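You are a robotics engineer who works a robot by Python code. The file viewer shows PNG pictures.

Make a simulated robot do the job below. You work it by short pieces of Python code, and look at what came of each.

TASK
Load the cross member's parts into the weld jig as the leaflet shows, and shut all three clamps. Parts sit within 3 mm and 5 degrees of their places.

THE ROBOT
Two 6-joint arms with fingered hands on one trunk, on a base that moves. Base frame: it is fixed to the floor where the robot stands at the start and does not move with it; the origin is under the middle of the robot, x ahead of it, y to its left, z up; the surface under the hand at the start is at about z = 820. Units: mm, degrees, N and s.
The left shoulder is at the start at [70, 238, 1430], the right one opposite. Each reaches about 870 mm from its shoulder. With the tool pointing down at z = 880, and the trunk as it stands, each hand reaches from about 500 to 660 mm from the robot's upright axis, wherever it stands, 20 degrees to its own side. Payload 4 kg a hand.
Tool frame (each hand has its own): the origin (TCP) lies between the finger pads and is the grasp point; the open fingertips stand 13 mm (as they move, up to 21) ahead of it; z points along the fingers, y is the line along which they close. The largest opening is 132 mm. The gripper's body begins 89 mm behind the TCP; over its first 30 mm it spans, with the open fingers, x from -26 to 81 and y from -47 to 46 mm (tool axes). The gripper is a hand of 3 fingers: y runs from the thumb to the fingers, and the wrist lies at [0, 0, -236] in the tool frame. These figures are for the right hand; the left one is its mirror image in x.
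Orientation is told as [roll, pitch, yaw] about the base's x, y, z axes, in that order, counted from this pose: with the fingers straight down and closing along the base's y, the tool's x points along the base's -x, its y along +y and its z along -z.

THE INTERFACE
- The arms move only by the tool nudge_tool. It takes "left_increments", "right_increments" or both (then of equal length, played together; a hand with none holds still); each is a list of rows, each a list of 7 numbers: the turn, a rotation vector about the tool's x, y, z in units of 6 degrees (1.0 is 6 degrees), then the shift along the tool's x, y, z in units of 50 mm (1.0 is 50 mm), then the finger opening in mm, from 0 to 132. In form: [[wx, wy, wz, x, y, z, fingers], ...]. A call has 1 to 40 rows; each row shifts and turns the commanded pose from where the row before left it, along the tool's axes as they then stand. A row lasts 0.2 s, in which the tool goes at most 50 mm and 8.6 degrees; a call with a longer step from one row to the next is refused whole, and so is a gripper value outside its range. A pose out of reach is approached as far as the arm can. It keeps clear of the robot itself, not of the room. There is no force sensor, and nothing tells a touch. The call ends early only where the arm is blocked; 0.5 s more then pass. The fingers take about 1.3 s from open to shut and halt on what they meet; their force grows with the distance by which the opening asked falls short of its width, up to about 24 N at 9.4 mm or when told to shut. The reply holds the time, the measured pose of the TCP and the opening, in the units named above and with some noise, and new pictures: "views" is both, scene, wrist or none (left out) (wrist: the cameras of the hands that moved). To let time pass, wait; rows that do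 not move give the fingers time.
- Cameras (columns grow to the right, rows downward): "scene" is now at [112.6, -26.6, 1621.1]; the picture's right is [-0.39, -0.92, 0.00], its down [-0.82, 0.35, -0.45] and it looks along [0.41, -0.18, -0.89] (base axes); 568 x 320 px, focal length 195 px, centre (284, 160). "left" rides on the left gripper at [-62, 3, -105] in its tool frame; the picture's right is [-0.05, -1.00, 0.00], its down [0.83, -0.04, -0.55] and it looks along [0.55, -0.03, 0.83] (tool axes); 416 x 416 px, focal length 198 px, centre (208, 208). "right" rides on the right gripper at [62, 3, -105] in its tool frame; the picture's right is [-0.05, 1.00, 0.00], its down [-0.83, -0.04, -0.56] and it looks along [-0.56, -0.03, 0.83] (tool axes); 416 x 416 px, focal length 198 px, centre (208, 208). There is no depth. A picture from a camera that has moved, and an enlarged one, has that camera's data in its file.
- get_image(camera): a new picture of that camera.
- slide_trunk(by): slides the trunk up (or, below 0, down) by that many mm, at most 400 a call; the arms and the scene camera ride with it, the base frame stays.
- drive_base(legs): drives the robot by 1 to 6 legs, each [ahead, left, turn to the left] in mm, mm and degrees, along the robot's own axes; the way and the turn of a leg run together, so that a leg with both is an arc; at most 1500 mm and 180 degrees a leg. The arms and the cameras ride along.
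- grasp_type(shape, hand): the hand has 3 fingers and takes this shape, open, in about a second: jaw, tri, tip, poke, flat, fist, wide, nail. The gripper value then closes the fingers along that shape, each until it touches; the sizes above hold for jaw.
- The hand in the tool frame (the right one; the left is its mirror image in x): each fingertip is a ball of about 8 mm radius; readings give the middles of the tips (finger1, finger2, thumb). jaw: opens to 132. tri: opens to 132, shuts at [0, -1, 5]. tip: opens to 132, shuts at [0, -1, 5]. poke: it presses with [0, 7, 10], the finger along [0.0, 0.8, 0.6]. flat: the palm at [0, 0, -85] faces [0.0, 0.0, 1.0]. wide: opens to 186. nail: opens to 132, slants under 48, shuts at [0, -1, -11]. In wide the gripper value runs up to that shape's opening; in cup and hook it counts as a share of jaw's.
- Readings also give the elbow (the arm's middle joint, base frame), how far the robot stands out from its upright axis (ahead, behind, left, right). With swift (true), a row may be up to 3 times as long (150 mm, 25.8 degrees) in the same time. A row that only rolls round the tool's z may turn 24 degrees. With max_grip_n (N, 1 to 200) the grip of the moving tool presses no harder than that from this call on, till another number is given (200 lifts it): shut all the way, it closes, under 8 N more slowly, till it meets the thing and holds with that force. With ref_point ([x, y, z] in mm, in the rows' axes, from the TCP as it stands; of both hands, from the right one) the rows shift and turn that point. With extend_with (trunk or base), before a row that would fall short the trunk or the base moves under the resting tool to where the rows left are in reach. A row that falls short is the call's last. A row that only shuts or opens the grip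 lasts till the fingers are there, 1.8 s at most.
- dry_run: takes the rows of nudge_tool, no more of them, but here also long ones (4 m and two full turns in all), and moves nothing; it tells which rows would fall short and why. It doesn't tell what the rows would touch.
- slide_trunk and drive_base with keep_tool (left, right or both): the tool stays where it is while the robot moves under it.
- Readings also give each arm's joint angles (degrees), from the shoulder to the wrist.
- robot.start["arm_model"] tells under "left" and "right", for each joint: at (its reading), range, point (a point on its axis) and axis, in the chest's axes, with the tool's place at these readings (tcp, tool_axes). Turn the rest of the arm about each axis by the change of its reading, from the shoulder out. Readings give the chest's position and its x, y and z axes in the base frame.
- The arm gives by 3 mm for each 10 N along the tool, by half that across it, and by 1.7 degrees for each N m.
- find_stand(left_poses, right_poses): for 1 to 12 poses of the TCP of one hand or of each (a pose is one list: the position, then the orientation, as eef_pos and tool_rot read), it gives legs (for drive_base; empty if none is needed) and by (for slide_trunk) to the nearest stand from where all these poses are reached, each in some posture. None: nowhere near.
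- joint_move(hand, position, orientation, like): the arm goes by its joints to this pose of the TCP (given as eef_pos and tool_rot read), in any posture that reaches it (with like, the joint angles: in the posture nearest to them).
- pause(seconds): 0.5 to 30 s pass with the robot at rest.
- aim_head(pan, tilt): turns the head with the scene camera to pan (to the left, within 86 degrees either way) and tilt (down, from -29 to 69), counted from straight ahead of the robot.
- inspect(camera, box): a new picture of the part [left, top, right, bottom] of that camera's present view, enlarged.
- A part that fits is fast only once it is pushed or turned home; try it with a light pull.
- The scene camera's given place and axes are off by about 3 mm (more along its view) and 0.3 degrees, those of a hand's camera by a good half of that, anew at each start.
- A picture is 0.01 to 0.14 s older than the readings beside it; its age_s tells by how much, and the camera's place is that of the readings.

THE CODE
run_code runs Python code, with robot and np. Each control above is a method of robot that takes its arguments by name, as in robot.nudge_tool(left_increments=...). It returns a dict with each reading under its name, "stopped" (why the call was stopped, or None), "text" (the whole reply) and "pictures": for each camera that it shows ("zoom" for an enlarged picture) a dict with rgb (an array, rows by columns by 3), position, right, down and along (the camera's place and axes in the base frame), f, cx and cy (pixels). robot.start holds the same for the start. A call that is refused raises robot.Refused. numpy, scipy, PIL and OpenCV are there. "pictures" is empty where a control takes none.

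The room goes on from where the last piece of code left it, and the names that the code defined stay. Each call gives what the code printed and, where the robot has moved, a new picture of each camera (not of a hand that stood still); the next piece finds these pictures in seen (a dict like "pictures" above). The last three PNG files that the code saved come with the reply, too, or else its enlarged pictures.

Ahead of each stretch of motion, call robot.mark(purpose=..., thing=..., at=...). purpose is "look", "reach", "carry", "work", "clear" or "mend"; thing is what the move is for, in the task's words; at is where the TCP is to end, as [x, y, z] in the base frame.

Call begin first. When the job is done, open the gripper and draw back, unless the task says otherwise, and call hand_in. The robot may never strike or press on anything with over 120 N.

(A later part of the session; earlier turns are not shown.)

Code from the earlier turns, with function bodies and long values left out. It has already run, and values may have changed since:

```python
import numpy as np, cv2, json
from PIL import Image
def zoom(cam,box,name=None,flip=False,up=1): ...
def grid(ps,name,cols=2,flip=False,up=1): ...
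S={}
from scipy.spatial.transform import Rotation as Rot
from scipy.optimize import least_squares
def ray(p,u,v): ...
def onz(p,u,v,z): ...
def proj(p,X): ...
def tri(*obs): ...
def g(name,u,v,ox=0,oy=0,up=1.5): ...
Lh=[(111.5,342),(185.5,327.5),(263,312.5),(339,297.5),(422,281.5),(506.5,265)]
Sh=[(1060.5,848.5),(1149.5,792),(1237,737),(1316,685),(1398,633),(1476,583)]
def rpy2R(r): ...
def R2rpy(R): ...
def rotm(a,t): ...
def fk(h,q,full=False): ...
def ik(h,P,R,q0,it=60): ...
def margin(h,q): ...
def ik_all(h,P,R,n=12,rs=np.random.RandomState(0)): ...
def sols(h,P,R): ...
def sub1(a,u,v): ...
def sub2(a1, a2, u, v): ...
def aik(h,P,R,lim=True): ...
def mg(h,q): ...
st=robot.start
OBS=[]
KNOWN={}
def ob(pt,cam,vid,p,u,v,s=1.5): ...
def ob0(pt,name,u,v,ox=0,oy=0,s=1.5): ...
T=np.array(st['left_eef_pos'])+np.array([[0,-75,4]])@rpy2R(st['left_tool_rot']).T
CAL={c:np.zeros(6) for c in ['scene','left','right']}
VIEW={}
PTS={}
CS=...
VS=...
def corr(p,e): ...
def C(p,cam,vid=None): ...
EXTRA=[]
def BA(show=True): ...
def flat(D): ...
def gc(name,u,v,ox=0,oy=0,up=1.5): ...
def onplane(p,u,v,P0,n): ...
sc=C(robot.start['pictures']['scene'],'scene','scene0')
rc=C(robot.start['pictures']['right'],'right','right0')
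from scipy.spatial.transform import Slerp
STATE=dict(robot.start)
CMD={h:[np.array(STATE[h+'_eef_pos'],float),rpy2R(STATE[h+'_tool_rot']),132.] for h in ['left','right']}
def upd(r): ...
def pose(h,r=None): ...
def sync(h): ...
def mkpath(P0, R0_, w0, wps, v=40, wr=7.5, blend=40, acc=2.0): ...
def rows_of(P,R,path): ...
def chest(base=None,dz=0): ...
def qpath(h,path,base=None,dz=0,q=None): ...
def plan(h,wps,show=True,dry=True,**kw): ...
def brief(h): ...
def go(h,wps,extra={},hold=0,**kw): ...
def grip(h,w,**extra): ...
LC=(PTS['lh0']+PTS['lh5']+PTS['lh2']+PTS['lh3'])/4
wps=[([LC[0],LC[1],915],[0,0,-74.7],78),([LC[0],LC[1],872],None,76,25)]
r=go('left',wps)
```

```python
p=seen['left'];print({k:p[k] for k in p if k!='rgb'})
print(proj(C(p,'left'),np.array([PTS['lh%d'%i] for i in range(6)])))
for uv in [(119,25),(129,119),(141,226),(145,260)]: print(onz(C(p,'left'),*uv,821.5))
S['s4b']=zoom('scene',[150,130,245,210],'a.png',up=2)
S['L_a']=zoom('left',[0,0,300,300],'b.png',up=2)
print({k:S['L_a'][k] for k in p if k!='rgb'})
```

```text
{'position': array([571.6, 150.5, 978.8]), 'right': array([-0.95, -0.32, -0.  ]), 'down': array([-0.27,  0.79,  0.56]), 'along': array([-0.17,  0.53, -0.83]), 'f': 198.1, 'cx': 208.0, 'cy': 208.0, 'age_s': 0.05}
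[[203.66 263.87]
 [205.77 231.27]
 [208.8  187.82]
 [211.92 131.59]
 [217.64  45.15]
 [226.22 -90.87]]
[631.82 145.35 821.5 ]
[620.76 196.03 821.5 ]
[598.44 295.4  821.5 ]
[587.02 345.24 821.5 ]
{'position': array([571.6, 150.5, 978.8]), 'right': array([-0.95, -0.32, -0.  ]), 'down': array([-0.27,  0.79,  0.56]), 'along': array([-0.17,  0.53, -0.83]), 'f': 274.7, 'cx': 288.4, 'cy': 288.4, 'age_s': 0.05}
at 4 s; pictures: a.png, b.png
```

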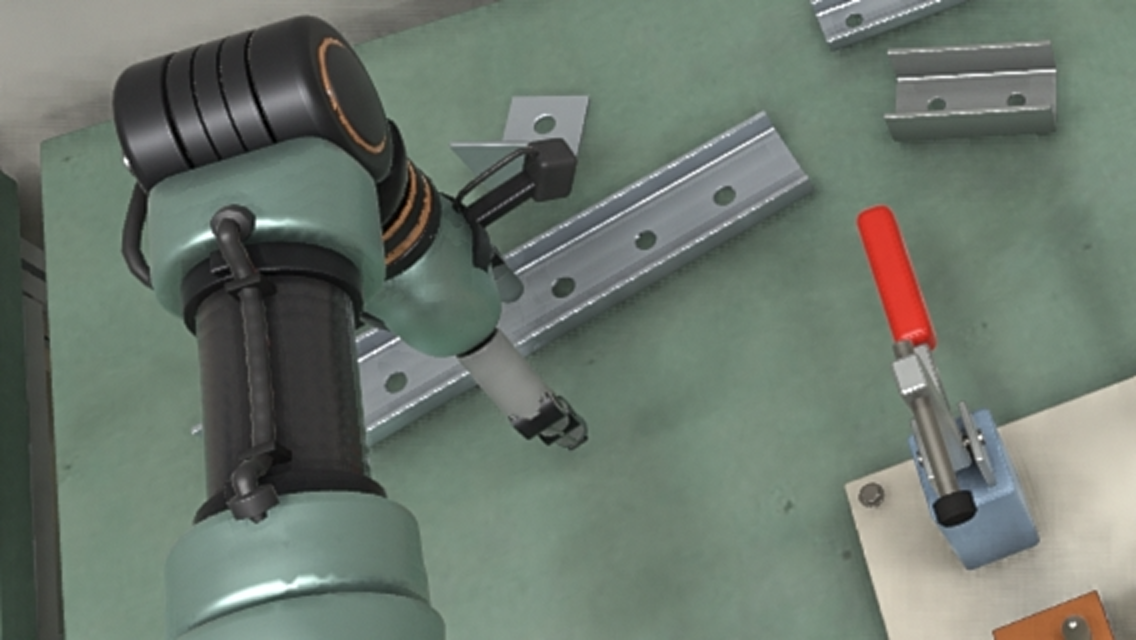

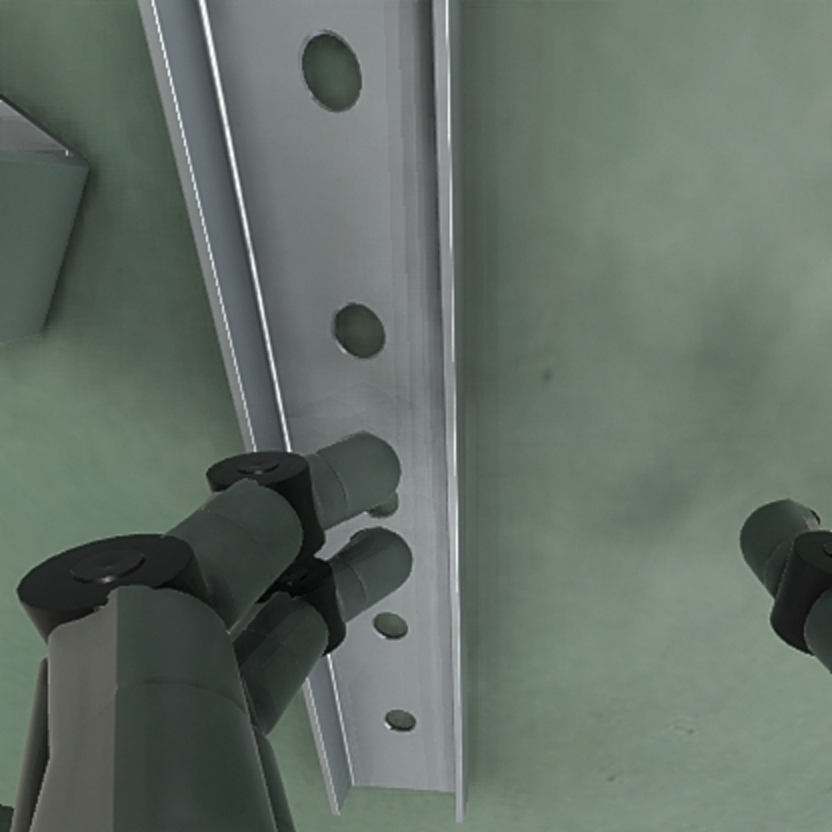

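```python
def zoomat(cam,X,mm=None,px=None,vid=None):
    p0=LAST[cam]
    X=np.array(X,float);u,v=proj(C(p0,cam),X)
    if px is None: px=mm*p0['f']/((X-p0['position'])@np.array(p0['along']))
    H,W=p0['rgb'].shape[:2];hw=max(px,W/6.)/2 if cam!='scene' else max(px*W/H,W/6.)/2;hh=hw*H/W
    hw=min(hw,W/2);hh=min(hh,H/2)
    u=np.clip(u,hw,W-hw);v=np.clip(v,hh,H-hh)
    return zoom(cam,[u-hw,v-hh,u+hw,v+hh])
LAST=dict(robot.start['pictures']);LAST.update(seen)
def mark_on(p,cam,polys,up=1.5,vid=None,col=(255,0,0)):
    im=cv2.resize(p['rgb'],None,fx=up,fy=up,interpolation=cv2.INTER_CUBIC);pc=C(p,cam,vid)
    for P in polys:
        c=col
        if isinstance(P,tuple): P,c=P
        uv=np.atleast_2d(proj(pc,P))*up-0.5
        if np.abs(uv).max()>2e4: continue
        if len(uv)==1: cv2.drawMarker(im,(int(round(uv[0,0])),int(round(uv[0,1]))),c,cv2.MARKER_CROSS,10,1)
        else: cv2.polylines(im,[np.round(uv*16).astype(np.int32)],False,c,1,cv2.LINE_AA,4)
    return im
def save(ims,name,cols=2):
    ims=list(ims);h=max(i.shape[0] for i in ims);w=max(i.shape[1] for i in ims)
    ims=[np.pad(i,((0,h-i.shape[0]),(0,w-i.shape[1]),(0,0))) for i in ims]
    while len(ims)%cols: ims.append(np.zeros_like(ims[0]))
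    Image.fromarray(np.vstack([np.hstack(ims[i:i+cols]) for i in range(0,len(ims),cols)])).save(name)
def circ(c,r,R=np.eye(3)):
    t=np.linspace(0,2*np.pi,41);return np.array(c)+np.stack([r*np.cos(t),r*np.sin(t),0*t],1)@R.T
for n,a,b in [('lH4',(331,70.5),(646,240)),('lH3',(359,330),(563,287)),('lH1',(390,625),(396,382))]:
    ob(n,'left','left1',S['L_a'],a[0]/2,a[1]/2,.7);ob(n,'scene','scene1',S['s4b'],b[0]/2,b[1]/2,.7)
ob('lH0','left','left1',S['L_a'],399.5/2,720/2,.7);ob('lH5','scene','scene1',S['s4b'],724/2,195.5/2,.7)
for n,b in [('b1h',(544.5,124)),('b1c0',(513,97)),('b1c1',(588,96)),('sh0',(936,104)),('sh1',(1016,100)),('jb0',(871,494)),('th0',(853,20))]: ob(n,'scene','scene1',S['s4b'],b[0]/2,b[1]/2,.7)
EXTRA.append(lambda D: np.array([D['lH%d'%i][2]-D['lh2'][2] for i in (0,1,3,4,5)])/.3)
EXTRA.append(lambda D: np.array([np.linalg.norm(D['lH%d'%i]-D['lH%d'%j])-np.linalg.norm(D['lh%d'%i]-D['lh%d'%j]) for i,j in [(0,1),(1,3),(3,4),(4,5)]])/.3)
BA(['lH','lh','b1h','sh'])
print(VIEW)
z=zoom('scene',[170,95,430,245])
save([mark_on(z,'scene',[PTS[n] for n in ['b1h','sh0','sh1','th0','n1','n2','sl1','sl2','b2h','p5t','jb0','jb1']],2.5)],'a.png',1)
```

```text
scene [ 0.58 -5.    3.11 -0.15 -0.57 -0.08] +- [2.08 2.2  1.42 0.16 0.14 0.09]
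left [ 0.26  1.21  0.33 -0.05 -0.08  0.04] +- [0.85 1.2  1.34 0.15 0.12 0.13]
right [-0.7  -0.25 -0.69  0.01 -0.02 -0.1 ] +- [1.51 1.17 1.97 0.15 0.15 0.15]
rms 0.3045244885012939 bad []
b1h [728.4  183.44 823.62] [1.02 0.75 2.05]
lH0 [585.51 341.32 823.56] [0.95 1.04 1.93]
lH1 [595.97 292.14 823.51] [0.86 0.9  1.93]
lH3 [617.31 195.11 823.48] [0.88 0.82 1.95]
lH4 [628.34 145.26 823.49] [0.93 0.82 1.94]
lH5 [638.8   96.42 823.5 ] [1.32 0.92 1.95]
lh0 [520.92 326.89 823.44] [1.02 0.9  2.03]
lh1 [534.09 278.42 823.2 ] [0.99 0.85 2.23]
lh2 [547.3  229.18 823.5 ] [1.   0.83 1.92]
lh3 [560.36 182.69 823.41] [0.97 0.75 2.21]
lh4 [573.57 133.42 823.17] [0.97 0.74 2.21]
lh5 [586.78  85.24 823.41] [0.98 0.83 2.01]
sh0 [649.23 -36.09 823.51] [1.03 0.94 2.01]
sh1 [633.3  -81.43 823.47] [1.06 1.01 2.01]
{'left0': array([-0.1 ,  0.07, -0.13, -0.01, -0.02, -0.  ]), 'right0': array([-0.02, -0.01, -0.01,  0.  , -0.  , -0.01]), 'scene0': array([ 0.07, -0.12,  0.03,  0.  , -0.  , -0.01]), 'left1': array([ 0.11, -0.03,  0.13,  0.  ,  0.01,  0.  ]), 'scene1': array([-0.05,  0.02, -0.  , -0.  , -0.  ,  0.01])}
at 4 s; pictures: a.png
```

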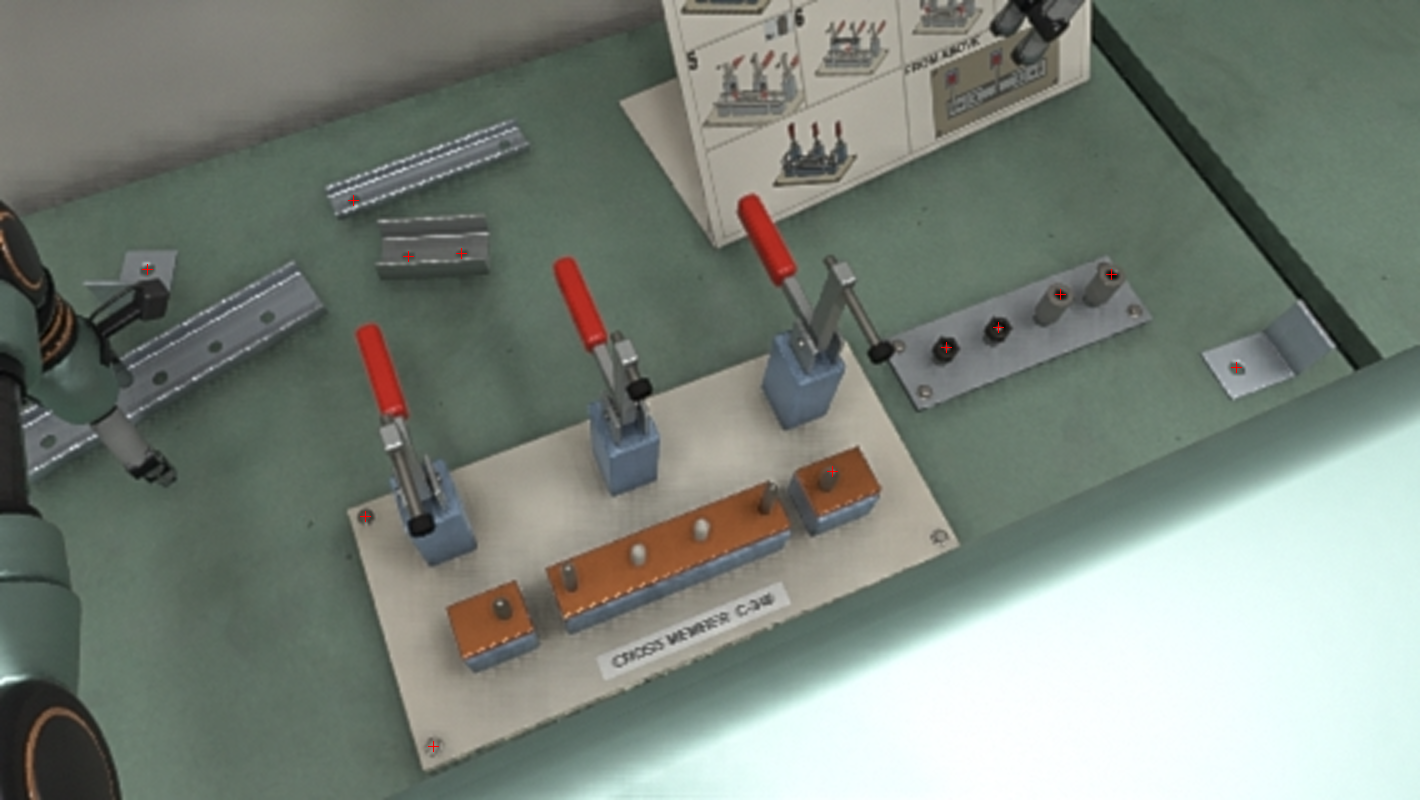

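```python
KNOWN['lh2']=(np.array([np.nan,np.nan,822.8]),1.)
BA(['lH','b1c'])
P,R=pose('left')
for n,uv,x in [('DIP',(258,465),-21.5),('PIP',(108,566),-22.5)]:
    X=onplane(C(S['L_a'],'left'),uv[0]/2,uv[1]/2,P+R[:,0]*x,R[:,0]);print(n,R.T@(X-P))
LC=(PTS['lH0']+PTS['lH5']+PTS['lH1']+PTS['lH4'])/4;d=PTS['lH0']-PTS['lH5'];ang=np.degrees(np.arctan2(-d[0],d[1]));print(LC,ang)
Rg=rpy2R([0,0,ang-90]);G=np.array([LC[0],LC[1],835.])
for n in ['b1c2','b1c3']: print(n,Rg.T@(PTS[n]-G))
wps=[([G[0],G[1],866],Rg,70,30),(G,None,68,15)]
path,rows=plan('left',wps)
```

```text
scene [ 0.52 -5.02  3.2  -0.16 -0.56 -0.09] +- [2.07 2.21 1.4  0.15 0.13 0.09]
left [ 0.23  0.98  0.64 -0.04 -0.08  0.03] +- [0.84 0.94 0.94 0.15 0.12 0.13]
right [-0.83 -0.28 -0.63  0.01 -0.02 -0.11] +- [1.47 1.17 1.96 0.15 0.15 0.14]
rms 0.30516949460345977 bad []
b1c0 [755.23 197.22 823.45] [1.04 0.78 1.69]
b1c1 [738.14 154.99 823.5 ] [1.   0.79 1.58]
b1c2 [695.73 221.   875.35] [0.87 0.74 1.86]
b1c3 [678.46 178.77 874.43] [0.86 0.77 1.72]
lH0 [585.55 341.39 823.02] [0.94 1.02 0.93]
lH1 [596.03 292.19 822.96] [0.84 0.88 0.93]
lH3 [617.4  195.11 822.93] [0.84 0.81 0.94]
lH4 [628.44 145.22 822.94] [0.88 0.81 0.94]
lH5 [638.9   96.39 822.95] [1.28 0.91 0.94]
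DIP [-21.5   55.16 -19.36]
PIP [-22.5   56.38 -52.25]
[612.23 218.8  822.97] 12.28354852891381
b1c2 [-15.61  82.06 -40.35]
b1c3 [-53.2   56.2  -39.43]
[559. 209. 871.] [  0.   0. -75.] 75 ([29.0, -4.0, 0.0, 55.0, -3.0, -85.0, 17.0], 19)
[575. 212. 870.] [  0.   0. -76.] 74 ([34.0, -3.0, 0.0, 47.0, -3.0, -82.0, 16.0], 20)
[598. 216. 866.] [  0.   0. -77.] 71 ([42.0, -3.0, 0.0, 33.0, -2.0, -75.0, 15.0], 20)
[610. 218. 858.] [  0.   0. -78.] 70 None
[612. 219. 846.] [  0.   0. -78.] 69 None
[612. 219. 838.] [  0.   0. -78.] 68 None
[612. 219. 835.] [  0.   0. -78.] 68 None
left hand would fall short: row 6 (row 6: the arm is stretched; short by 8.0 mm and 0.0 degrees; the last pose is in reach with the trunk moved by -150.0 mm; with extend_with the robot looks for a place from which the rows are in reach)
left fingertips at the last pose, as now bent (base frame): [[658.0, 218.0, 832.0], [653.0, 242.0, 832.0], [564.0, 210.0, 832.0]]
at 4 s; pictures: scene
```

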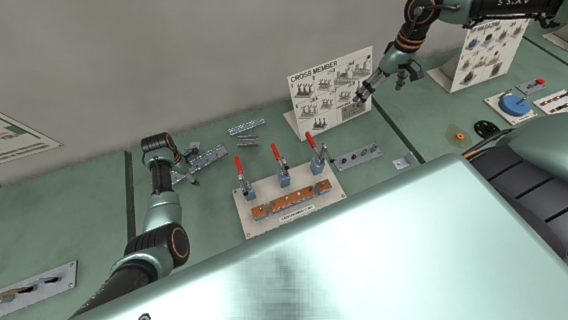

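```python
robot.mark(purpose='reach',thing='long channel',at=G.tolist())
r=upd(robot.slide_trunk(by=-80,keep_tool='left'));print(r['text'])
sync('right')
if np.linalg.norm(pose('left')[0]-CMD['left'][0])>3: sync('left')
wps=[([G[0],G[1],868],Rg,70,30),([G[0],G[1],850],None,68,12)]
path,rows=plan('left',wps)
r=go('left',wps)
```

```text
clock: 6.0
left_eef_pos: [551.8, 210.0, 873.4]
left_tool_rot: [0.1, 0.0, -74.4]
left_width: 75.9
left_shape: jaw
left_fingertips: [[-11.4, 46.7, 4.7], [12.1, 46.5, 4.8], [0.2, -46.8, 3.8]]
left_joint angles: [25.2, -3.6, 0.0, 77.1, -3.4, -102.0, 16.4]
left_elbow: [233.5, 215.6, 1071.9]
right_eef_pos: [420.7, -468.8, 1097.6]
right_tool_rot: [0.1, 0.1, 0.0]
right_width: 131.9
right_shape: jaw
right_fingertips: [[12.0, 74.4, 5.4], [-11.8, 74.0, 5.3], [-0.4, -75.2, 4.3]]
right_joint angles: [-16.5, 110.3, 0.0, 109.2, -76.1, 67.7, 109.4]
right_elbow: [129.5, -537.0, 1449.0]
trunk travel left (down, up): [-795.0, 145.0]
robot x, y, heading: [-1.8, 4.0, 0.1]
stands out: [626.0, 235.0, 294.0, 613.0]
chest position: [3.6, -1.9, 1349.0]
chest axes: [[1.0, 0.0, -0.0023], [0.0, 1.0, 0.0012], [0.0023, -0.0012, 1.0]]
head pan, tilt: [-23.3, 63.0]
[560. 209. 872.] [  0.   0. -75.] 75 ([29.0, -4.0, 0.0, 71.0, -4.0, -100.0, 16.0], 15)
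[578. 213. 870.] [  0.   0. -76.] 73 ([32.0, -4.0, 0.0, 65.0, -3.0, -97.0, 16.0], 18)
[601. 217. 867.] [  0.   0. -77.] 71 ([38.0, -3.0, 0.0, 55.0, -2.0, -93.0, 14.0], 20)
[611. 219. 860.] [  0.   0. -78.] 69 ([41.0, -3.0, 0.0, 49.0, -2.0, -90.0, 14.0], 20)
[612. 219. 853.] [  0.   0. -78.] 68 ([41.0, -3.0, 0.0, 47.0, -2.0, -88.0, 14.0], 20)
[612. 219. 850.] [  0.   0. -78.] 68 ([41.0, -3.0, 0.0, 46.0, -2.0, -88.0, 14.0], 20)
every row is in reach
left fingertips at the last pose, as now bent (base frame): [[658.0, 218.0, 846.0], [653.0, 242.0, 846.0], [564.0, 210.0, 847.0]]
left t 7.5 pos [610.6 221.6 851.9] rot [0.2, 0.0, -77.5] w 69.0 | cmd err [-1.63  2.8   1.9 ] [ 0.04 -0.2   0.22] 
 tips [[-11.9, 42.4, 4.4], [12.1, 41.6, 4.4], [-0.6, -44.0, 4.0]] q [37.9, -1.7, 0.0, 52.8, -1.4, -90.4, 13.6] chest [4.1, -1.8, 1349.0] stopped None
at 8 s; pictures: scene, right, left
```

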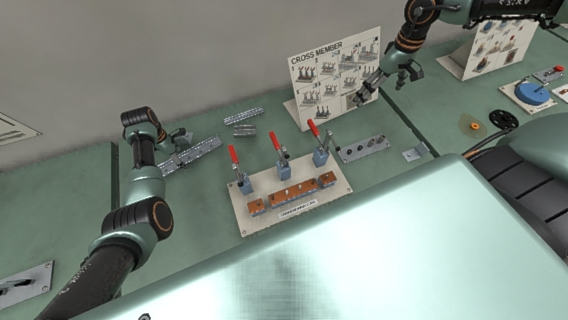

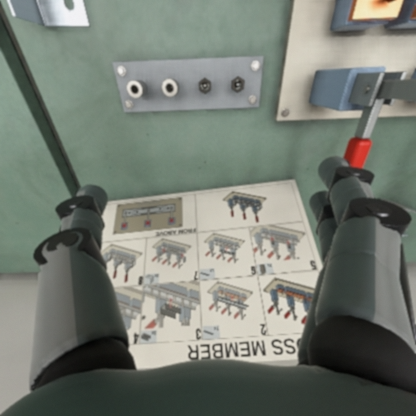

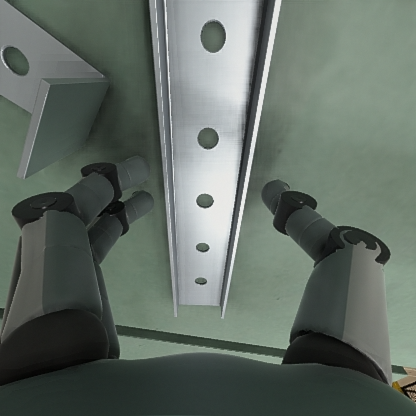

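```python
LAST.update(seen)
S['L_b']=zoom('left',[130,0,290,160]);S['L_c']=zoom('left',[125,165,285,325])
Ra=rotm([0,0,1],ang)
def longmodel(c,Ra):
    out=[circ(c+Ra@[0,s,0],6.5,Ra) for s in (-125,-75,-24,24,75,125)]
    for sx in (-27,27): out.append(np.array([[sx,-170,14.5],[sx,170,14.5]])@Ra.T+c)
    for sy in (-170,170): out.append(np.array([[-27,sy,14.5],[-27,sy,0],[27,sy,0],[27,sy,14.5]])@Ra.T+c)
    return out
S['R_tray2']=zoom('right',[110,15,270,175]);S['L_d']=zoom('left',[0,10,170,180])
save([mark_on(S['L_b'],'left',longmodel(LC,Ra)),mark_on(S['L_c'],'left',longmodel(LC,Ra)),mark_on(S['R_tray2'],'right',[PTS[n] for n in ['n1','n2','sl1','sl2','tb0','tb1','tb2']]),mark_on(S['L_d'],'left',[PTS[n] for n in ['b1h','b1c2','b1c3']])],'a.png')
```

```text
at 8 s; pictures: a.png
```

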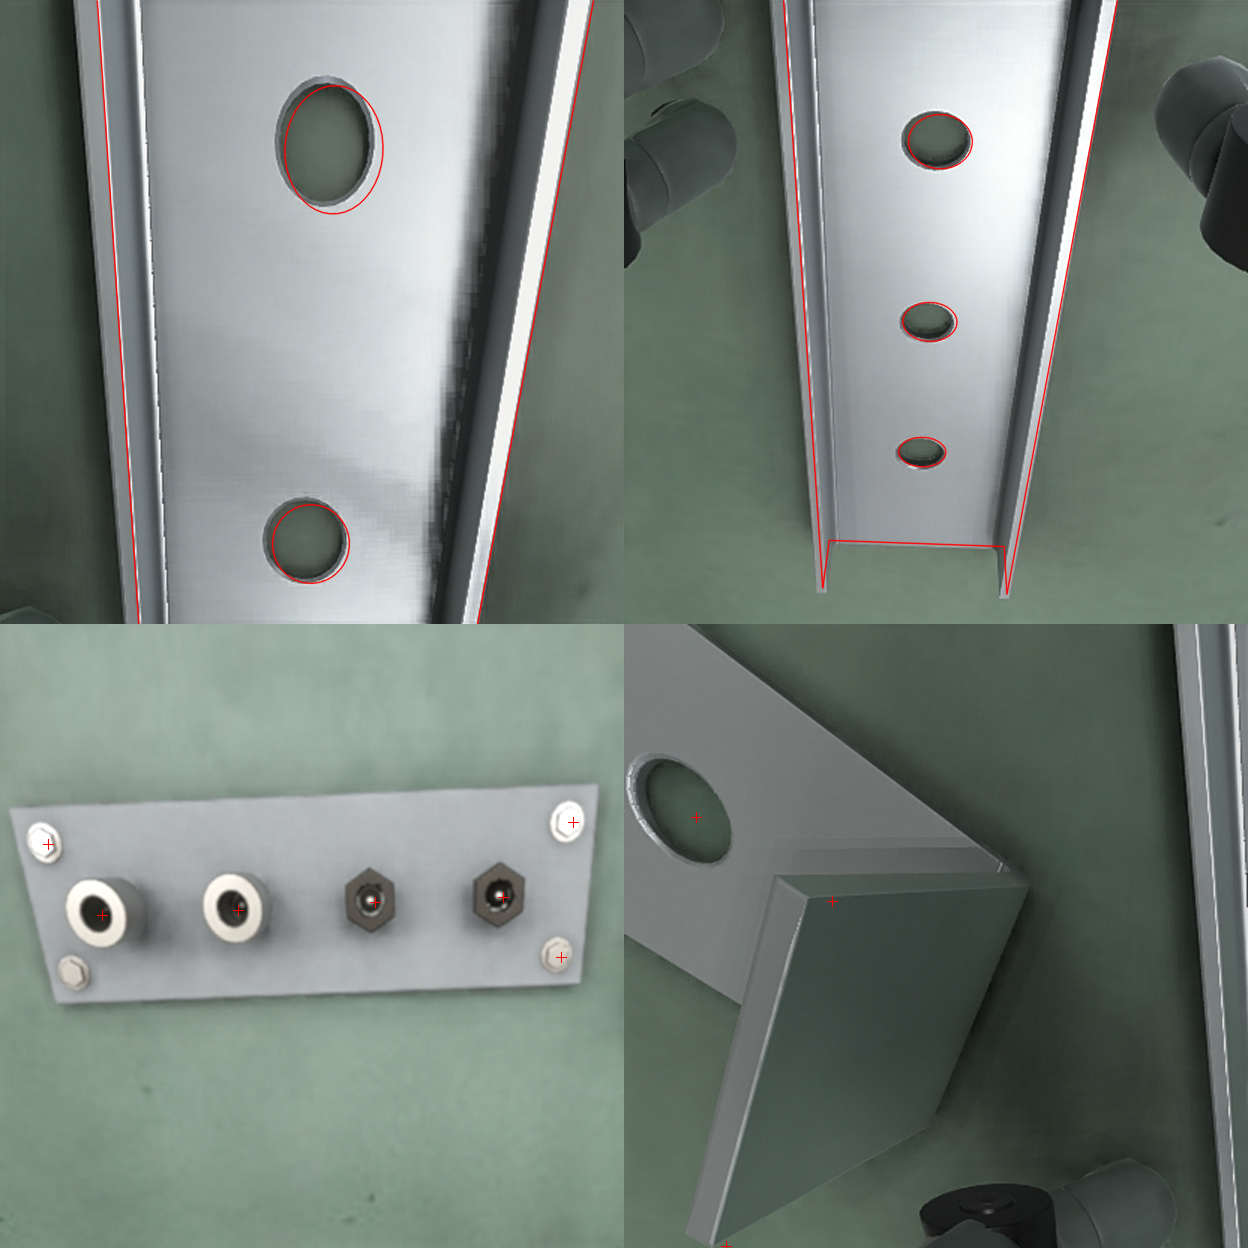

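```python
VS['left']=VS['right']=np.array([.7,.7,.7,.06,.06,.06])
for n,k,uv in [('lH4','L_b',(324.5,141)),('lH3','L_b',(305,540)),('lH1','L_c',(926.5-624,321.5)),('lH0','L_c',(920-624,452.5)),('b1h','L_d',(679-624,809-624)),('b1c3','L_d',(807-624,897-624)),('b1c2','L_d',(711-624,1245-624))]:
    ob(n,'left','left2',S[k],uv[0]/1.5,uv[1]/1.5,1)
for n,uv in [('sl2',(96,913)),('sl1',(233,908)),('n2',(370.5,900)),('n1',(499,895)),('tb0',(44,842)),('tb1',(568,821)),('tb2',(557,955))]:
    ob(n,'right','right2',S['R_tray2'],uv[0]/1.5,(uv[1]-624)/1.5,1)
BA(['lH','b1','n','sl']);print(VIEW)
LC=(PTS['lH0']+PTS['lH5']+PTS['lH1']+PTS['lH4'])/4;d=PTS['lH0']-PTS['lH4'];ang=np.degrees(np.arctan2(-d[0],d[1]));print(LC,ang)
Rg=rpy2R([0,0,ang-90]);G=np.array([LC[0],LC[1],835.])+Rg[:,1]*0.5
sync('left')
r=go('left',[(G,Rg,68,12)],acc=1)
r=grip('left',0)
```

```text
scene [ 0.36 -4.55  2.69 -0.12 -0.52 -0.09] +- [2.04 2.16 1.44 0.15 0.13 0.09]
left [ 0.61  0.9   0.91 -0.05 -0.05  0.06] +- [0.84 0.9  0.93 0.14 0.11 0.12]
right [-0.45  0.04 -0.44  0.01 -0.05 -0.11] +- [1.43 1.16 1.94 0.15 0.15 0.14]
rms 0.296207048747407 bad []
b1c0 [755.27 197.07 823.33] [1.07 0.85 1.67]
b1c1 [738.15 154.8  823.43] [1.04 0.85 1.56]
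b1c2 [695.65 221.03 875.3 ] [0.9  0.76 1.06]
b1c3 [678.5  178.88 875.11] [0.9  0.75 1.18]
b1h [728.59 183.11 823.28] [1.01 0.79 1.13]
lH0 [585.1  340.97 822.85] [0.89 0.99 0.92]
lH1 [595.83 291.92 822.8 ] [0.83 0.88 0.92]
lH3 [617.16 194.91 822.78] [0.79 0.78 0.92]
lH4 [628.25 145.07 822.75] [0.81 0.78 0.92]
lH5 [638.9   96.17 822.8 ] [1.31 0.93 0.93]
n1 [ 370.9  -420.93  848.96] [1.31 1.47 2.93]
n2 [ 370.08 -470.79  848.86] [1.33 1.6  3.11]
sl1 [ 369.22 -520.75  872.  ] [1.33 1.78 3.18]
sl2 [ 368.28 -570.99  871.98] [1.38 2.12 3.47]
{'left0': array([-0.55,  0.23, -0.64, -0.  , -0.03,  0.  ]), 'right0': array([-0.73, -0.27, -0.16,  0.01, -0.03, -0.03]), 'scene0': array([ 0.03, -0.14,  0.02,  0.  , -0.  , -0.01]), 'left1': array([-0.07, -0.25,  0.14,  0.01,  0.01, -0.01]), 'scene1': array([-0.03,  0.03,  0.  , -0.  ,  0.  ,  0.01]), 'left2': array([ 0.79,  0.16,  0.55, -0.02,  0.01,  0.01]), 'right2': array([ 0.62,  0.28,  0.12, -0.01,  0.02,  0.01])}
[612.02 218.53 822.8 ] 12.422040525628933
left t 8.4 pos [613.1 217.1 836.3] rot [-0.3, 0.0, -77.8] w 68.4 | cmd err [ 0.59 -1.54  1.3 ] [-0.06  0.29 -0.22] 
 tips [[-11.9, 42.4, 4.4], [12.1, 41.6, 4.4], [-0.6, -44.0, 4.0]] q [39.9, -2.0, 0.0, 46.4, -1.4, -86.5, 13.5] chest [4.1, -1.8, 1349.1] stopped None
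left t 10.0 pos [612.9 217.6 834. ] rot [-0.1, 0.1, -77.9] w 50.7 | cmd err [ 0.39 -1.04 -1.  ] [ 0.08  0.12 -0.32] 
 tips [[-12.5, 32.9, 4.8], [12.1, 32.6, 4.7], [0.4, -33.7, 4.6]] q [39.6, -2.0, 0.0, 46.7, -1.5, -86.4, 13.6] chest [3.5, -2.0, 1349.1] stopped None
at 10 s; pictures: scene, left
```

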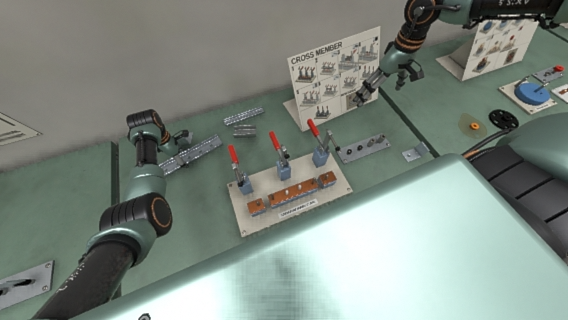

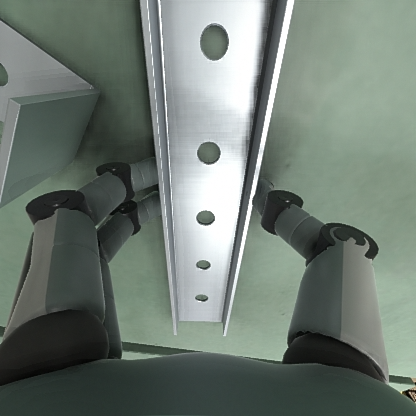

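```python
LAST.update(seen)
def toolcam(p,h,r=None):
    # camera in the tool frame (nominal mount + calibration)
    sx=-1 if h=='left' else 1
    q=dict(p);q.update(TC[h]);return corr(q,CAL[h])
TC={}
for h in ['left','right']:
    P,R=pose(h,robot.start);p=robot.start['pictures'][h]
    TC[h]={'position':R.T@(p['position']-P),'right':R.T@p['right'],'down':R.T@p['down'],'along':R.T@p['along']};print(TC[h])
A1=zoom('left',[130,10,290,170]);A2=zoom('left',[125,185,285,345])
held0=pose('left')
robot.mark(purpose='carry',thing='long channel',at=[296.,-133.,903.])
r=upd(robot.slide_trunk(by=143));brief('left');sync('left');sync('right')
B1=zoom('left',[130,10,290,170]);B2=zoom('left',[125,185,285,345])
grid([A1,A2,B1,B2],'a.png',up=1.5)
```

```text
{'position': array([ -62.02,    2.58, -105.  ]), 'right': array([-0.05, -1.  , -0.  ]), 'down': array([ 0.83, -0.04, -0.56]), 'along': array([ 0.55, -0.03,  0.83])}
{'position': array([  61.88,    4.28, -105.08]), 'right': array([-0.05,  1.  ,  0.  ]), 'down': array([-0.83, -0.04, -0.56]), 'along': array([-0.56, -0.03,  0.83])}
left t 12.4 pos [612.7 216.4 976.1] rot [-0.4, 0.1, -77.8] w 50.6 | cmd err [  0.19  -2.24 141.1 ] [ 0.01  0.41 -0.22] 
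 tips [[-12.5, 32.9, 4.8], [12.1, 32.6, 4.7], [0.4, -33.7, 4.6]] q [39.4, -2.0, 0.0, 47.5, -1.5, -87.1, 13.6] chest [5.3, -0.5, 1489.9] stopped None
at 12 s; pictures: scene, right, left, a.png
```

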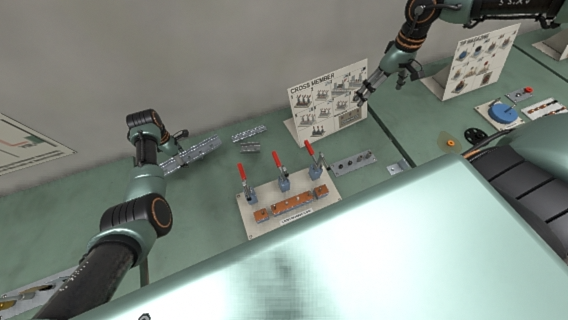

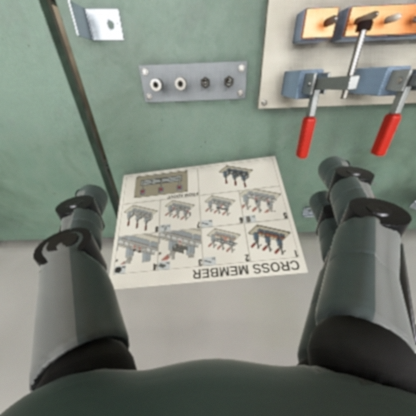

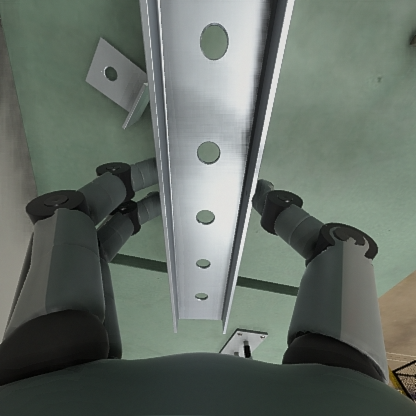

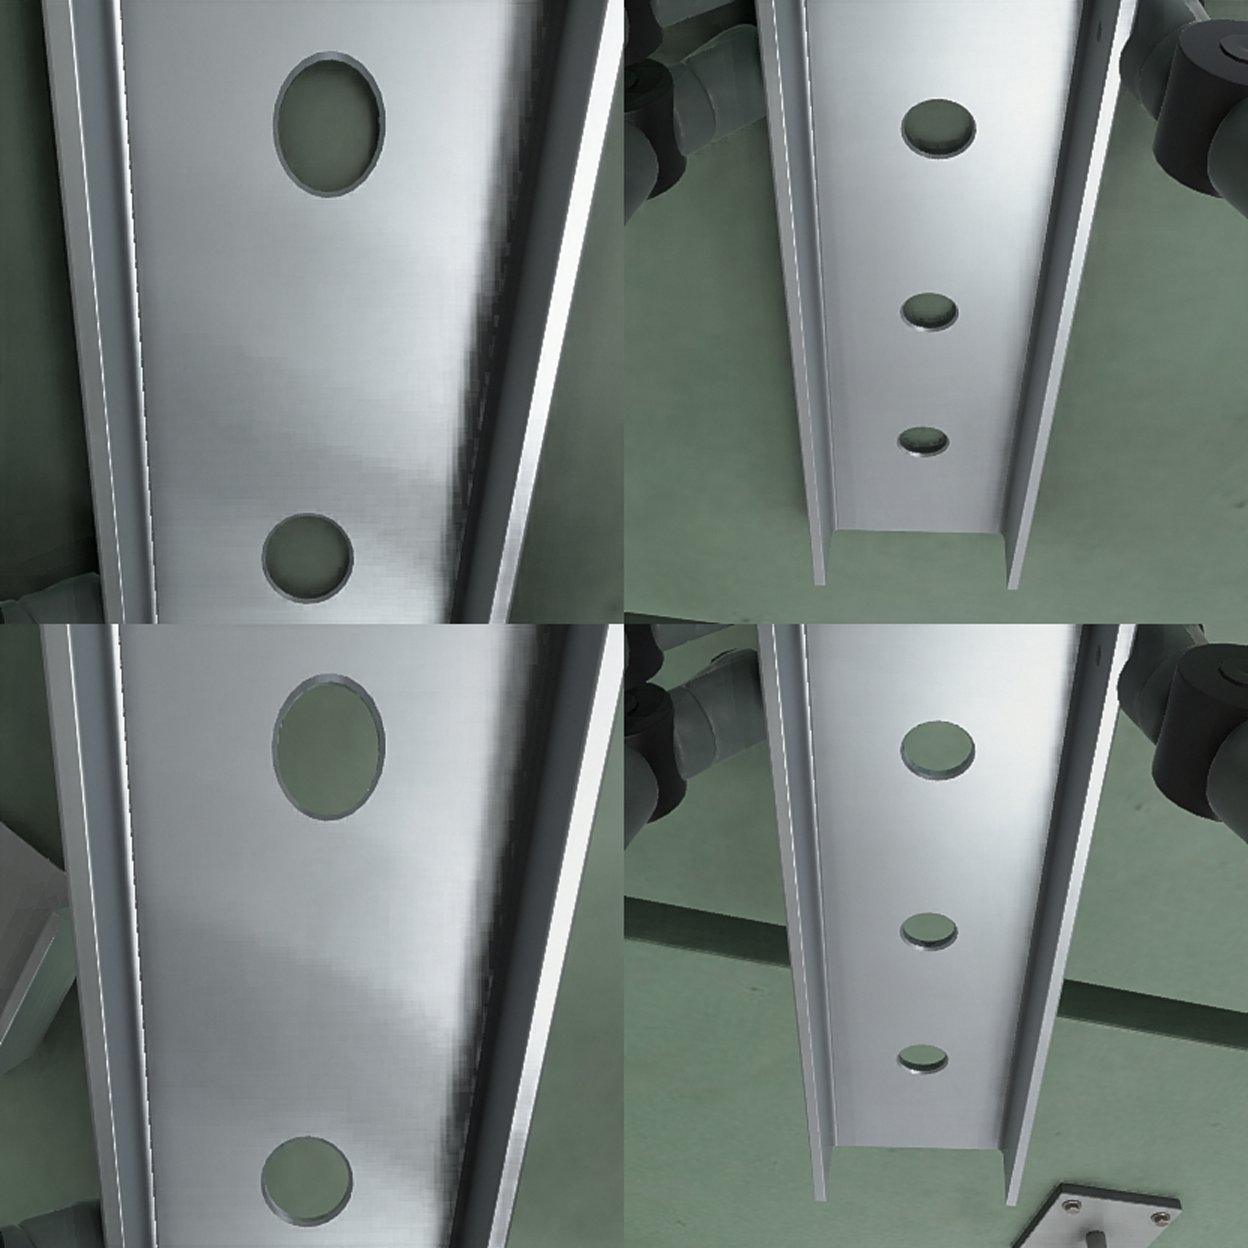

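```python
LAST.update(seen)
def relcam(p,h):
    P,R=pose(h)
    q=dict(p);q.update({'position':np.array([-62. if h=='left' else 62.,3,-105]),'right':TC[h]['right'],'down':TC[h]['down'],'along':TC[h]['along']});return corr(q,CAL[h])
def pnp(h,obs,x0,prior=None):
    # obs: (picture,u,v,model point); pose of part in the tool frame: x=[t, rotvec deg] relative to Rn
    t0,Rn=x0
    def res(x):
        Rm=Rot.from_rotvec(np.radians(x[3:])).as_matrix()@Rn
        r=[(proj(relcam(p,h),x[:3]+Rm@np.array(m,float))-[u,v]) for p,u,v,m in obs]
        r=np.concatenate(r)
        return r if prior is None else np.r_[r,(x-np.r_[t0,0,0,0])/np.array(prior)]
    s=least_squares(res,np.r_[t0,0,0,0.]);x=s.x
    print('pnp',x,'sd',np.sqrt(np.diag(np.linalg.pinv(s.jac.T@s.jac))),'res',s.fun[:2*len(obs)])
    return x[:3],Rot.from_rotvec(np.radians(x[3:])).as_matrix()@Rn
# part frame: x across (away from robot), y along (left), z up, origin on floor top
Rn=rpy2R([0,0,-90]).T
def oo(p,u,v,m,ox=0,oy=0): return (p,(u-ox)/1.5,(v-oy)/1.5,m)
for a1,a2,oy,px in [(A1,A2,0,[(329,124),(307.5,558),(939,128.5),(929.5,312),(923.5,441.5),(815,585),(1018,590)]),(B1,B2,624,[(328.5,747),(307,1181),(937.5,750),(929,931),(922.5,1059),(815,1201),(1017,1206)])]:
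    ms=[(0,-75,0),(0,-24,0),(0,24,0),(0,75,0),(0,125,0),(28,170,15),(-28,170,15)]
    obs=[oo(a1 if i<2 else a2,*px[i],ms[i],0 if i<2 else 624,oy) for i in range(7)]
    HL=pnp('left',obs,(np.array([0,0,12.]),Rn),[10,10,10,1,5,5])
P,R=held0;print(P+R@HL[0])
S['R_j3']=zoom('right',[286,0,416,130]);S['R_j3b']=zoom('right',[300,0,370,70]);S['R_j3c']=zoom('right',[346,0,416,70]);S['R_tray3']=zoom('right',[60,0,250,190])
grid([S['R_j3'],S['R_j3b'],S['R_j3c'],S['R_tray3']],'a.png',up=1.5)
S['s_j3']=zoom('scene',[243,175,338,228],'b.png',up=3)
```

```text
pnp [ 1.41 -0.41 11.24  0.19  0.1  -0.29] sd [0.11 0.11 0.34 0.47 0.15 0.07] res [ 0.03  0.04  0.1  -0.11 -0.23  0.02  0.07  0.05 -0.2   0.18 -0.05 -0.07  0.26 -0.13]
pnp [ 1.34 -0.28 11.77  0.13 -0.42 -0.25] sd [0.11 0.11 0.34 0.48 0.15 0.07] res [-0.03  0.06 -0.07 -0.2   0.26 -0.14 -0.1   0.34 -0.02  0.38  0.05 -0.14 -0.09 -0.26]
[612.32 218.87 822.23]
at 12 s; pictures: a.png, b.png
```

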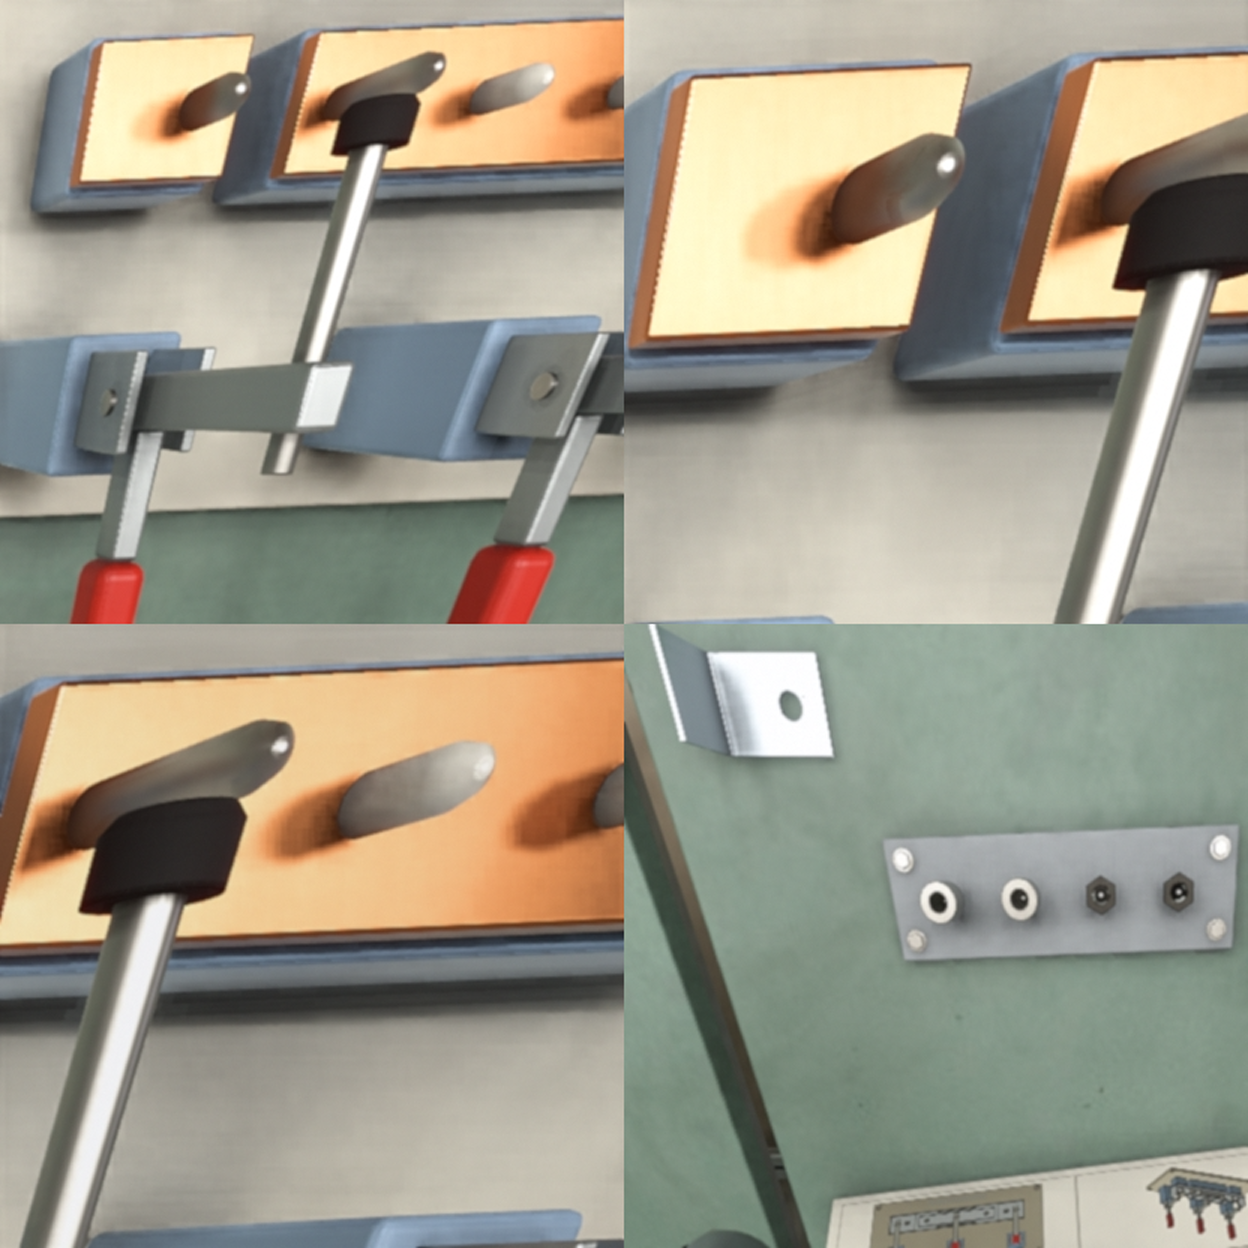

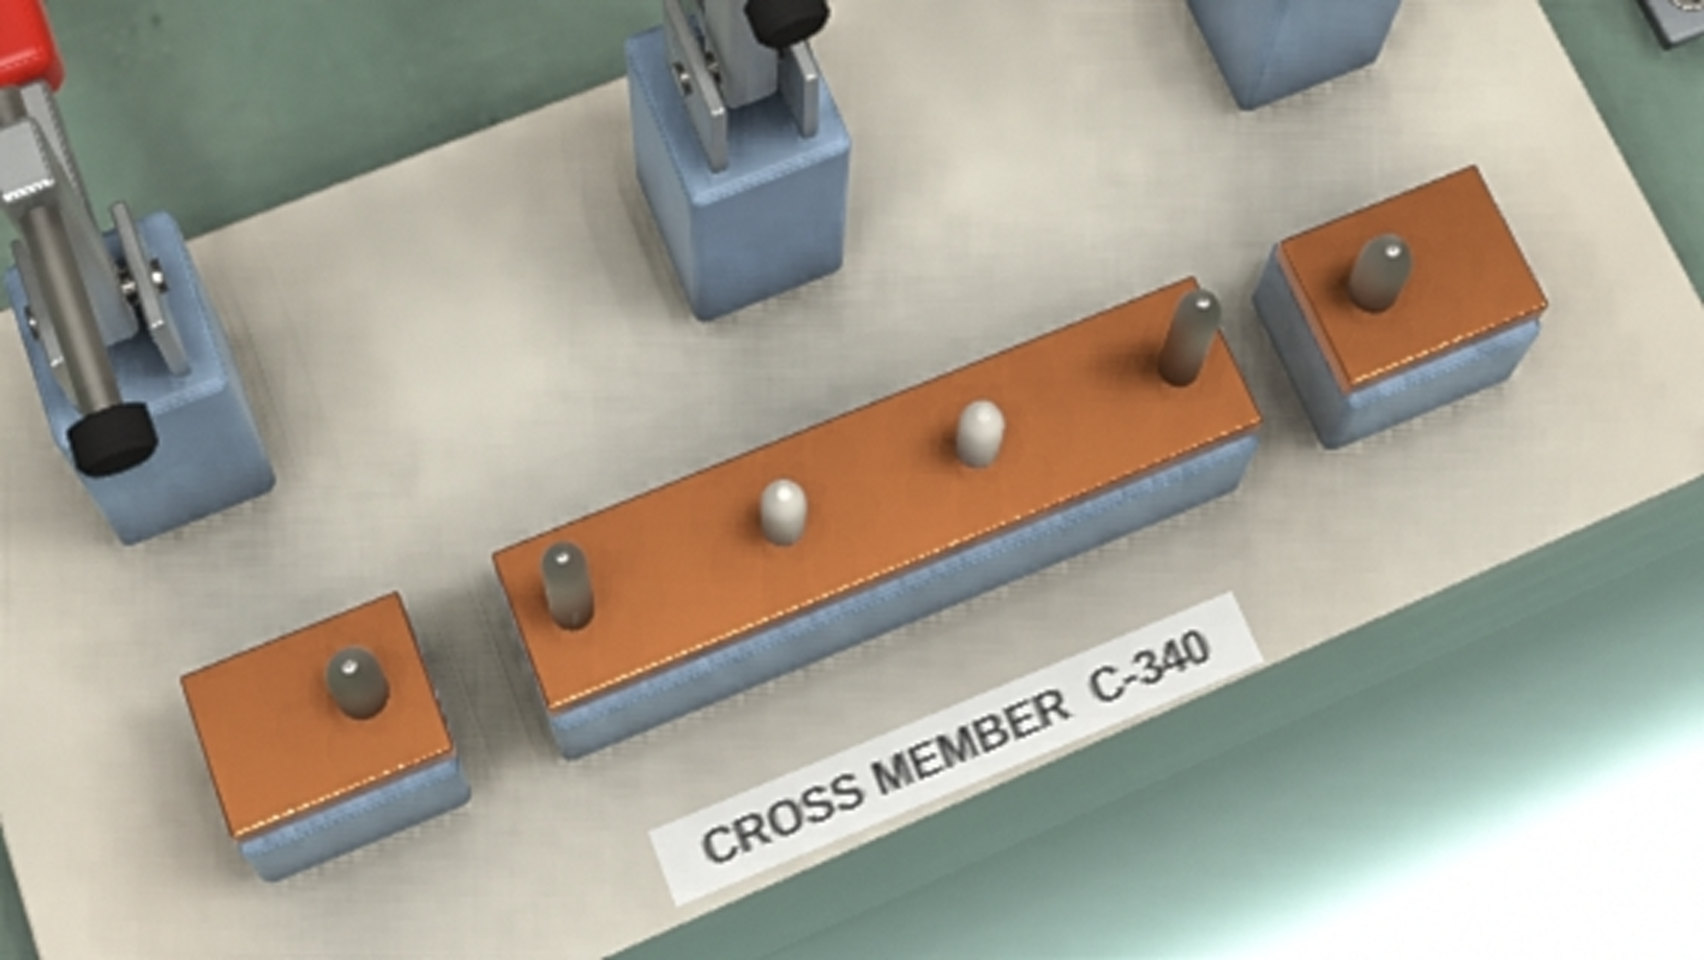

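```python
nm=['Afl','Afr','Anr','Anl','Bfl','pad2','Bnr','Bnl','pad1','pad0','Cnr','Cnl']
for n,uv in zip(nm,[(62,341),(175,296),(202,379),(88,422),(224,275),(588,134),(623,207),(254,357),(634,115),(736,76),(773,148),(669,187)]):
    if not n.startswith('pad'): ob0(n,'s1',*uv,s=1)
for n,uv in zip(nm,[(181,678),(398,592),(452,750),(234,836),(493,554),(1193,278),(1261,421),(551,709),(1281,242),(1476,165),(1548,305),(1351,386)]):
    ob(n,'scene','scene3',S['s_j3'],uv[0]/3,uv[1]/3,.8)
for n,uv in [('Cnr',(692,78)),('Cnl',(971,64)),('pad1',(910,326)),('pad0',(649,338)),('Bnr',(1096,58)),('pad2',(1026,322))]:
    ob(n,'right','right3',S['R_j3b'],(uv[0]-624)/1.5,uv[1]/1.5,1.5)
for n,uv in [('sl2',(938,902)),('sl1',(1019,899)),('n2',(1101,895)),('n1',(1179,891.5)),('tb0',(903,859.5)),('tb1',(1220,847)),('tb2',(1216,929)),('b2h',(790.5,705.5)),('b2c0',(833,756.5))]:
    ob(n,'right','right3',S['R_tray3'],(uv[0]-624)/1.5,(uv[1]-624)/1.5,.8)
for n in nm:
    if n not in PTS: PTS[n]=onz(*[(C(o[3],'scene'),o[4],o[5]) for o in OBS if o[0]==n][0],889)
def padflat(D):
    z=np.array([D[n][2] for n in nm]);return (z-z.mean())/.2
EXTRA.append(padflat)
BA(nm+['b2','n','sl']);print(VIEW)
def jigfit():
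    Pp=np.array([PTS[n] for n in nm]);c=Pp.mean(0)
    d=(PTS['Afl']+PTS['Anl']-PTS['pad0']-PTS['Cnr'])/2;a=np.degrees(np.arctan2(-d[0],d[1]));return c,a
JC,JA=jigfit();JR=rotm([0,0,1],JA);print(JC,JA);print((np.array([PTS[n] for n in nm])-JC)@JR)
PINS={-125:(6,30),-75:(5.3,46),-24:(5.3,29),24:(5.3,29),75:(5.3,46),125:(6,30)}
def jigmodel(c,Rj):
    out=[]
    for s,(r,h) in PINS.items():
        b=c+Rj@[0,s,0];out+=[circ(b,r),circ(b+[0,0,h-9],r),np.array([b,b+[0,0,h]])]
    for y0,y1 in [(-162,-110),(-87,87),(110,162)]: out.append(np.array([[-18.5,y0,0],[18.5,y0,0],[18.5,y1,0],[-18.5,y1,0],[-18.5,y0,0]])@Rj.T+c)
    return out
save([mark_on(S[k],'right',jigmodel(JC,JR),vid='right3',col=(0,0,255)) for k in ['R_j3b','R_j3c']],'a.png')
save([mark_on(S['s_j3'],'scene',jigmodel(JC,JR),3,vid='scene3',col=(0,0,255))],'b.png',1)
```

```text
scene [ 0.02 -4.48  2.65 -0.12 -0.51 -0.1 ] +- [1.96 2.15 1.41 0.14 0.12 0.09]
left [ 0.62  0.9   0.96 -0.05 -0.05  0.06] +- [0.84 0.9  0.93 0.14 0.11 0.12]
right [-0.72  0.15 -0.6  -0.01  0.02 -0.05] +- [1.42 1.15 1.85 0.14 0.14 0.13]
rms 0.3173841481286081 bad []
Afl [318.17  26.96 889.72] [1.03 1.02 2.31]
Afr [317.25 -24.39 889.72] [1.03 0.98 2.31]
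Anl [281.47  27.46 889.72] [0.98 1.05 2.31]
Anr [279.75 -22.99 889.72] [0.99 1.01 2.31]
Bfl [317.14 -47.25 889.72] [1.04 0.97 2.31]
Bnl [279.56 -46.54 889.72] [0.99 1.   2.31]
Bnr [ 276.31 -221.39  889.7 ] [1.07 1.08 2.31]
Cnl [ 275.93 -244.29  889.71] [1.08 1.1  2.31]
Cnr [ 274.98 -295.61  889.7 ] [1.1  1.16 2.3 ]
b2c0 [ 289.79 -633.05  818.71] [1.49 2.31 3.51]
b2c1 [ 286.37 -693.51  820.3 ] [1.58 2.91 3.88]
b2c2 [ 286.02 -697.73  872.93] [1.55 2.89 3.53]
b2h [ 266.15 -650.25  822.98] [1.57 1.78 1.2 ]
n1 [ 370.86 -421.03  848.81] [1.24 1.43 2.87]
n2 [ 370.07 -471.01  848.57] [1.27 1.55 3.04]
pad0 [ 312.03 -296.14  889.76] [1.11 1.15 2.3 ]
pad1 [ 312.89 -244.99  889.74] [1.09 1.08 2.3 ]
pad2 [ 313.33 -222.13  889.71] [1.09 1.06 2.31]
sl1 [ 369.18 -521.16  871.5 ] [1.29 1.71 3.09]
sl2 [ 368.21 -571.42  871.54] [1.34 1.98 3.28]
{'left0': array([-0.58,  0.23, -0.65, -0.  , -0.03,  0.  ]), 'right0': array([-1.21, -0.22, -0.53,  0.02, -0.04, -0.05]), 'scene0': array([ 0.03, -0.11, -0.12, -0.  , -0.  ,  0.  ]), 'left1': array([-0.06, -0.24,  0.15,  0.01,  0.01, -0.01]), 'scene1': array([-0.02,  0.04,  0.  , -0.  ,  0.  ,  0.01]), 'left2': array([ 0.8 ,  0.17,  0.56, -0.02,  0.01,  0.01]), 'right2': array([ 0.22,  0.17,  0.06, -0.01,  0.01,  0.01]), 'right3': array([ 0.64,  0.07,  0.41, -0.02,  0.03,  0.03]), 'scene3': array([-0.01, -0.03,  0.15,  0.  , -0.  , -0.01])}
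[ 296.57 -134.27  889.72] -1.1196754847852284
[[  18.45  161.62   -0.  ]
 [  18.53  110.27   -0.  ]
 [ -18.99  110.94   -0.  ]
 [ -18.25  161.41   -0.  ]
 [  18.87   87.41    0.  ]
 [  18.48  -87.52   -0.01]
 [ -18.55  -87.49   -0.02]
 [ -18.72   87.39   -0.  ]
 [  18.48 -110.37    0.02]
 [  18.62 -161.54    0.04]
 [ -18.43 -161.73   -0.02]
 [ -18.49 -110.39   -0.01]]
at 12 s; pictures: a.png, b.png
```

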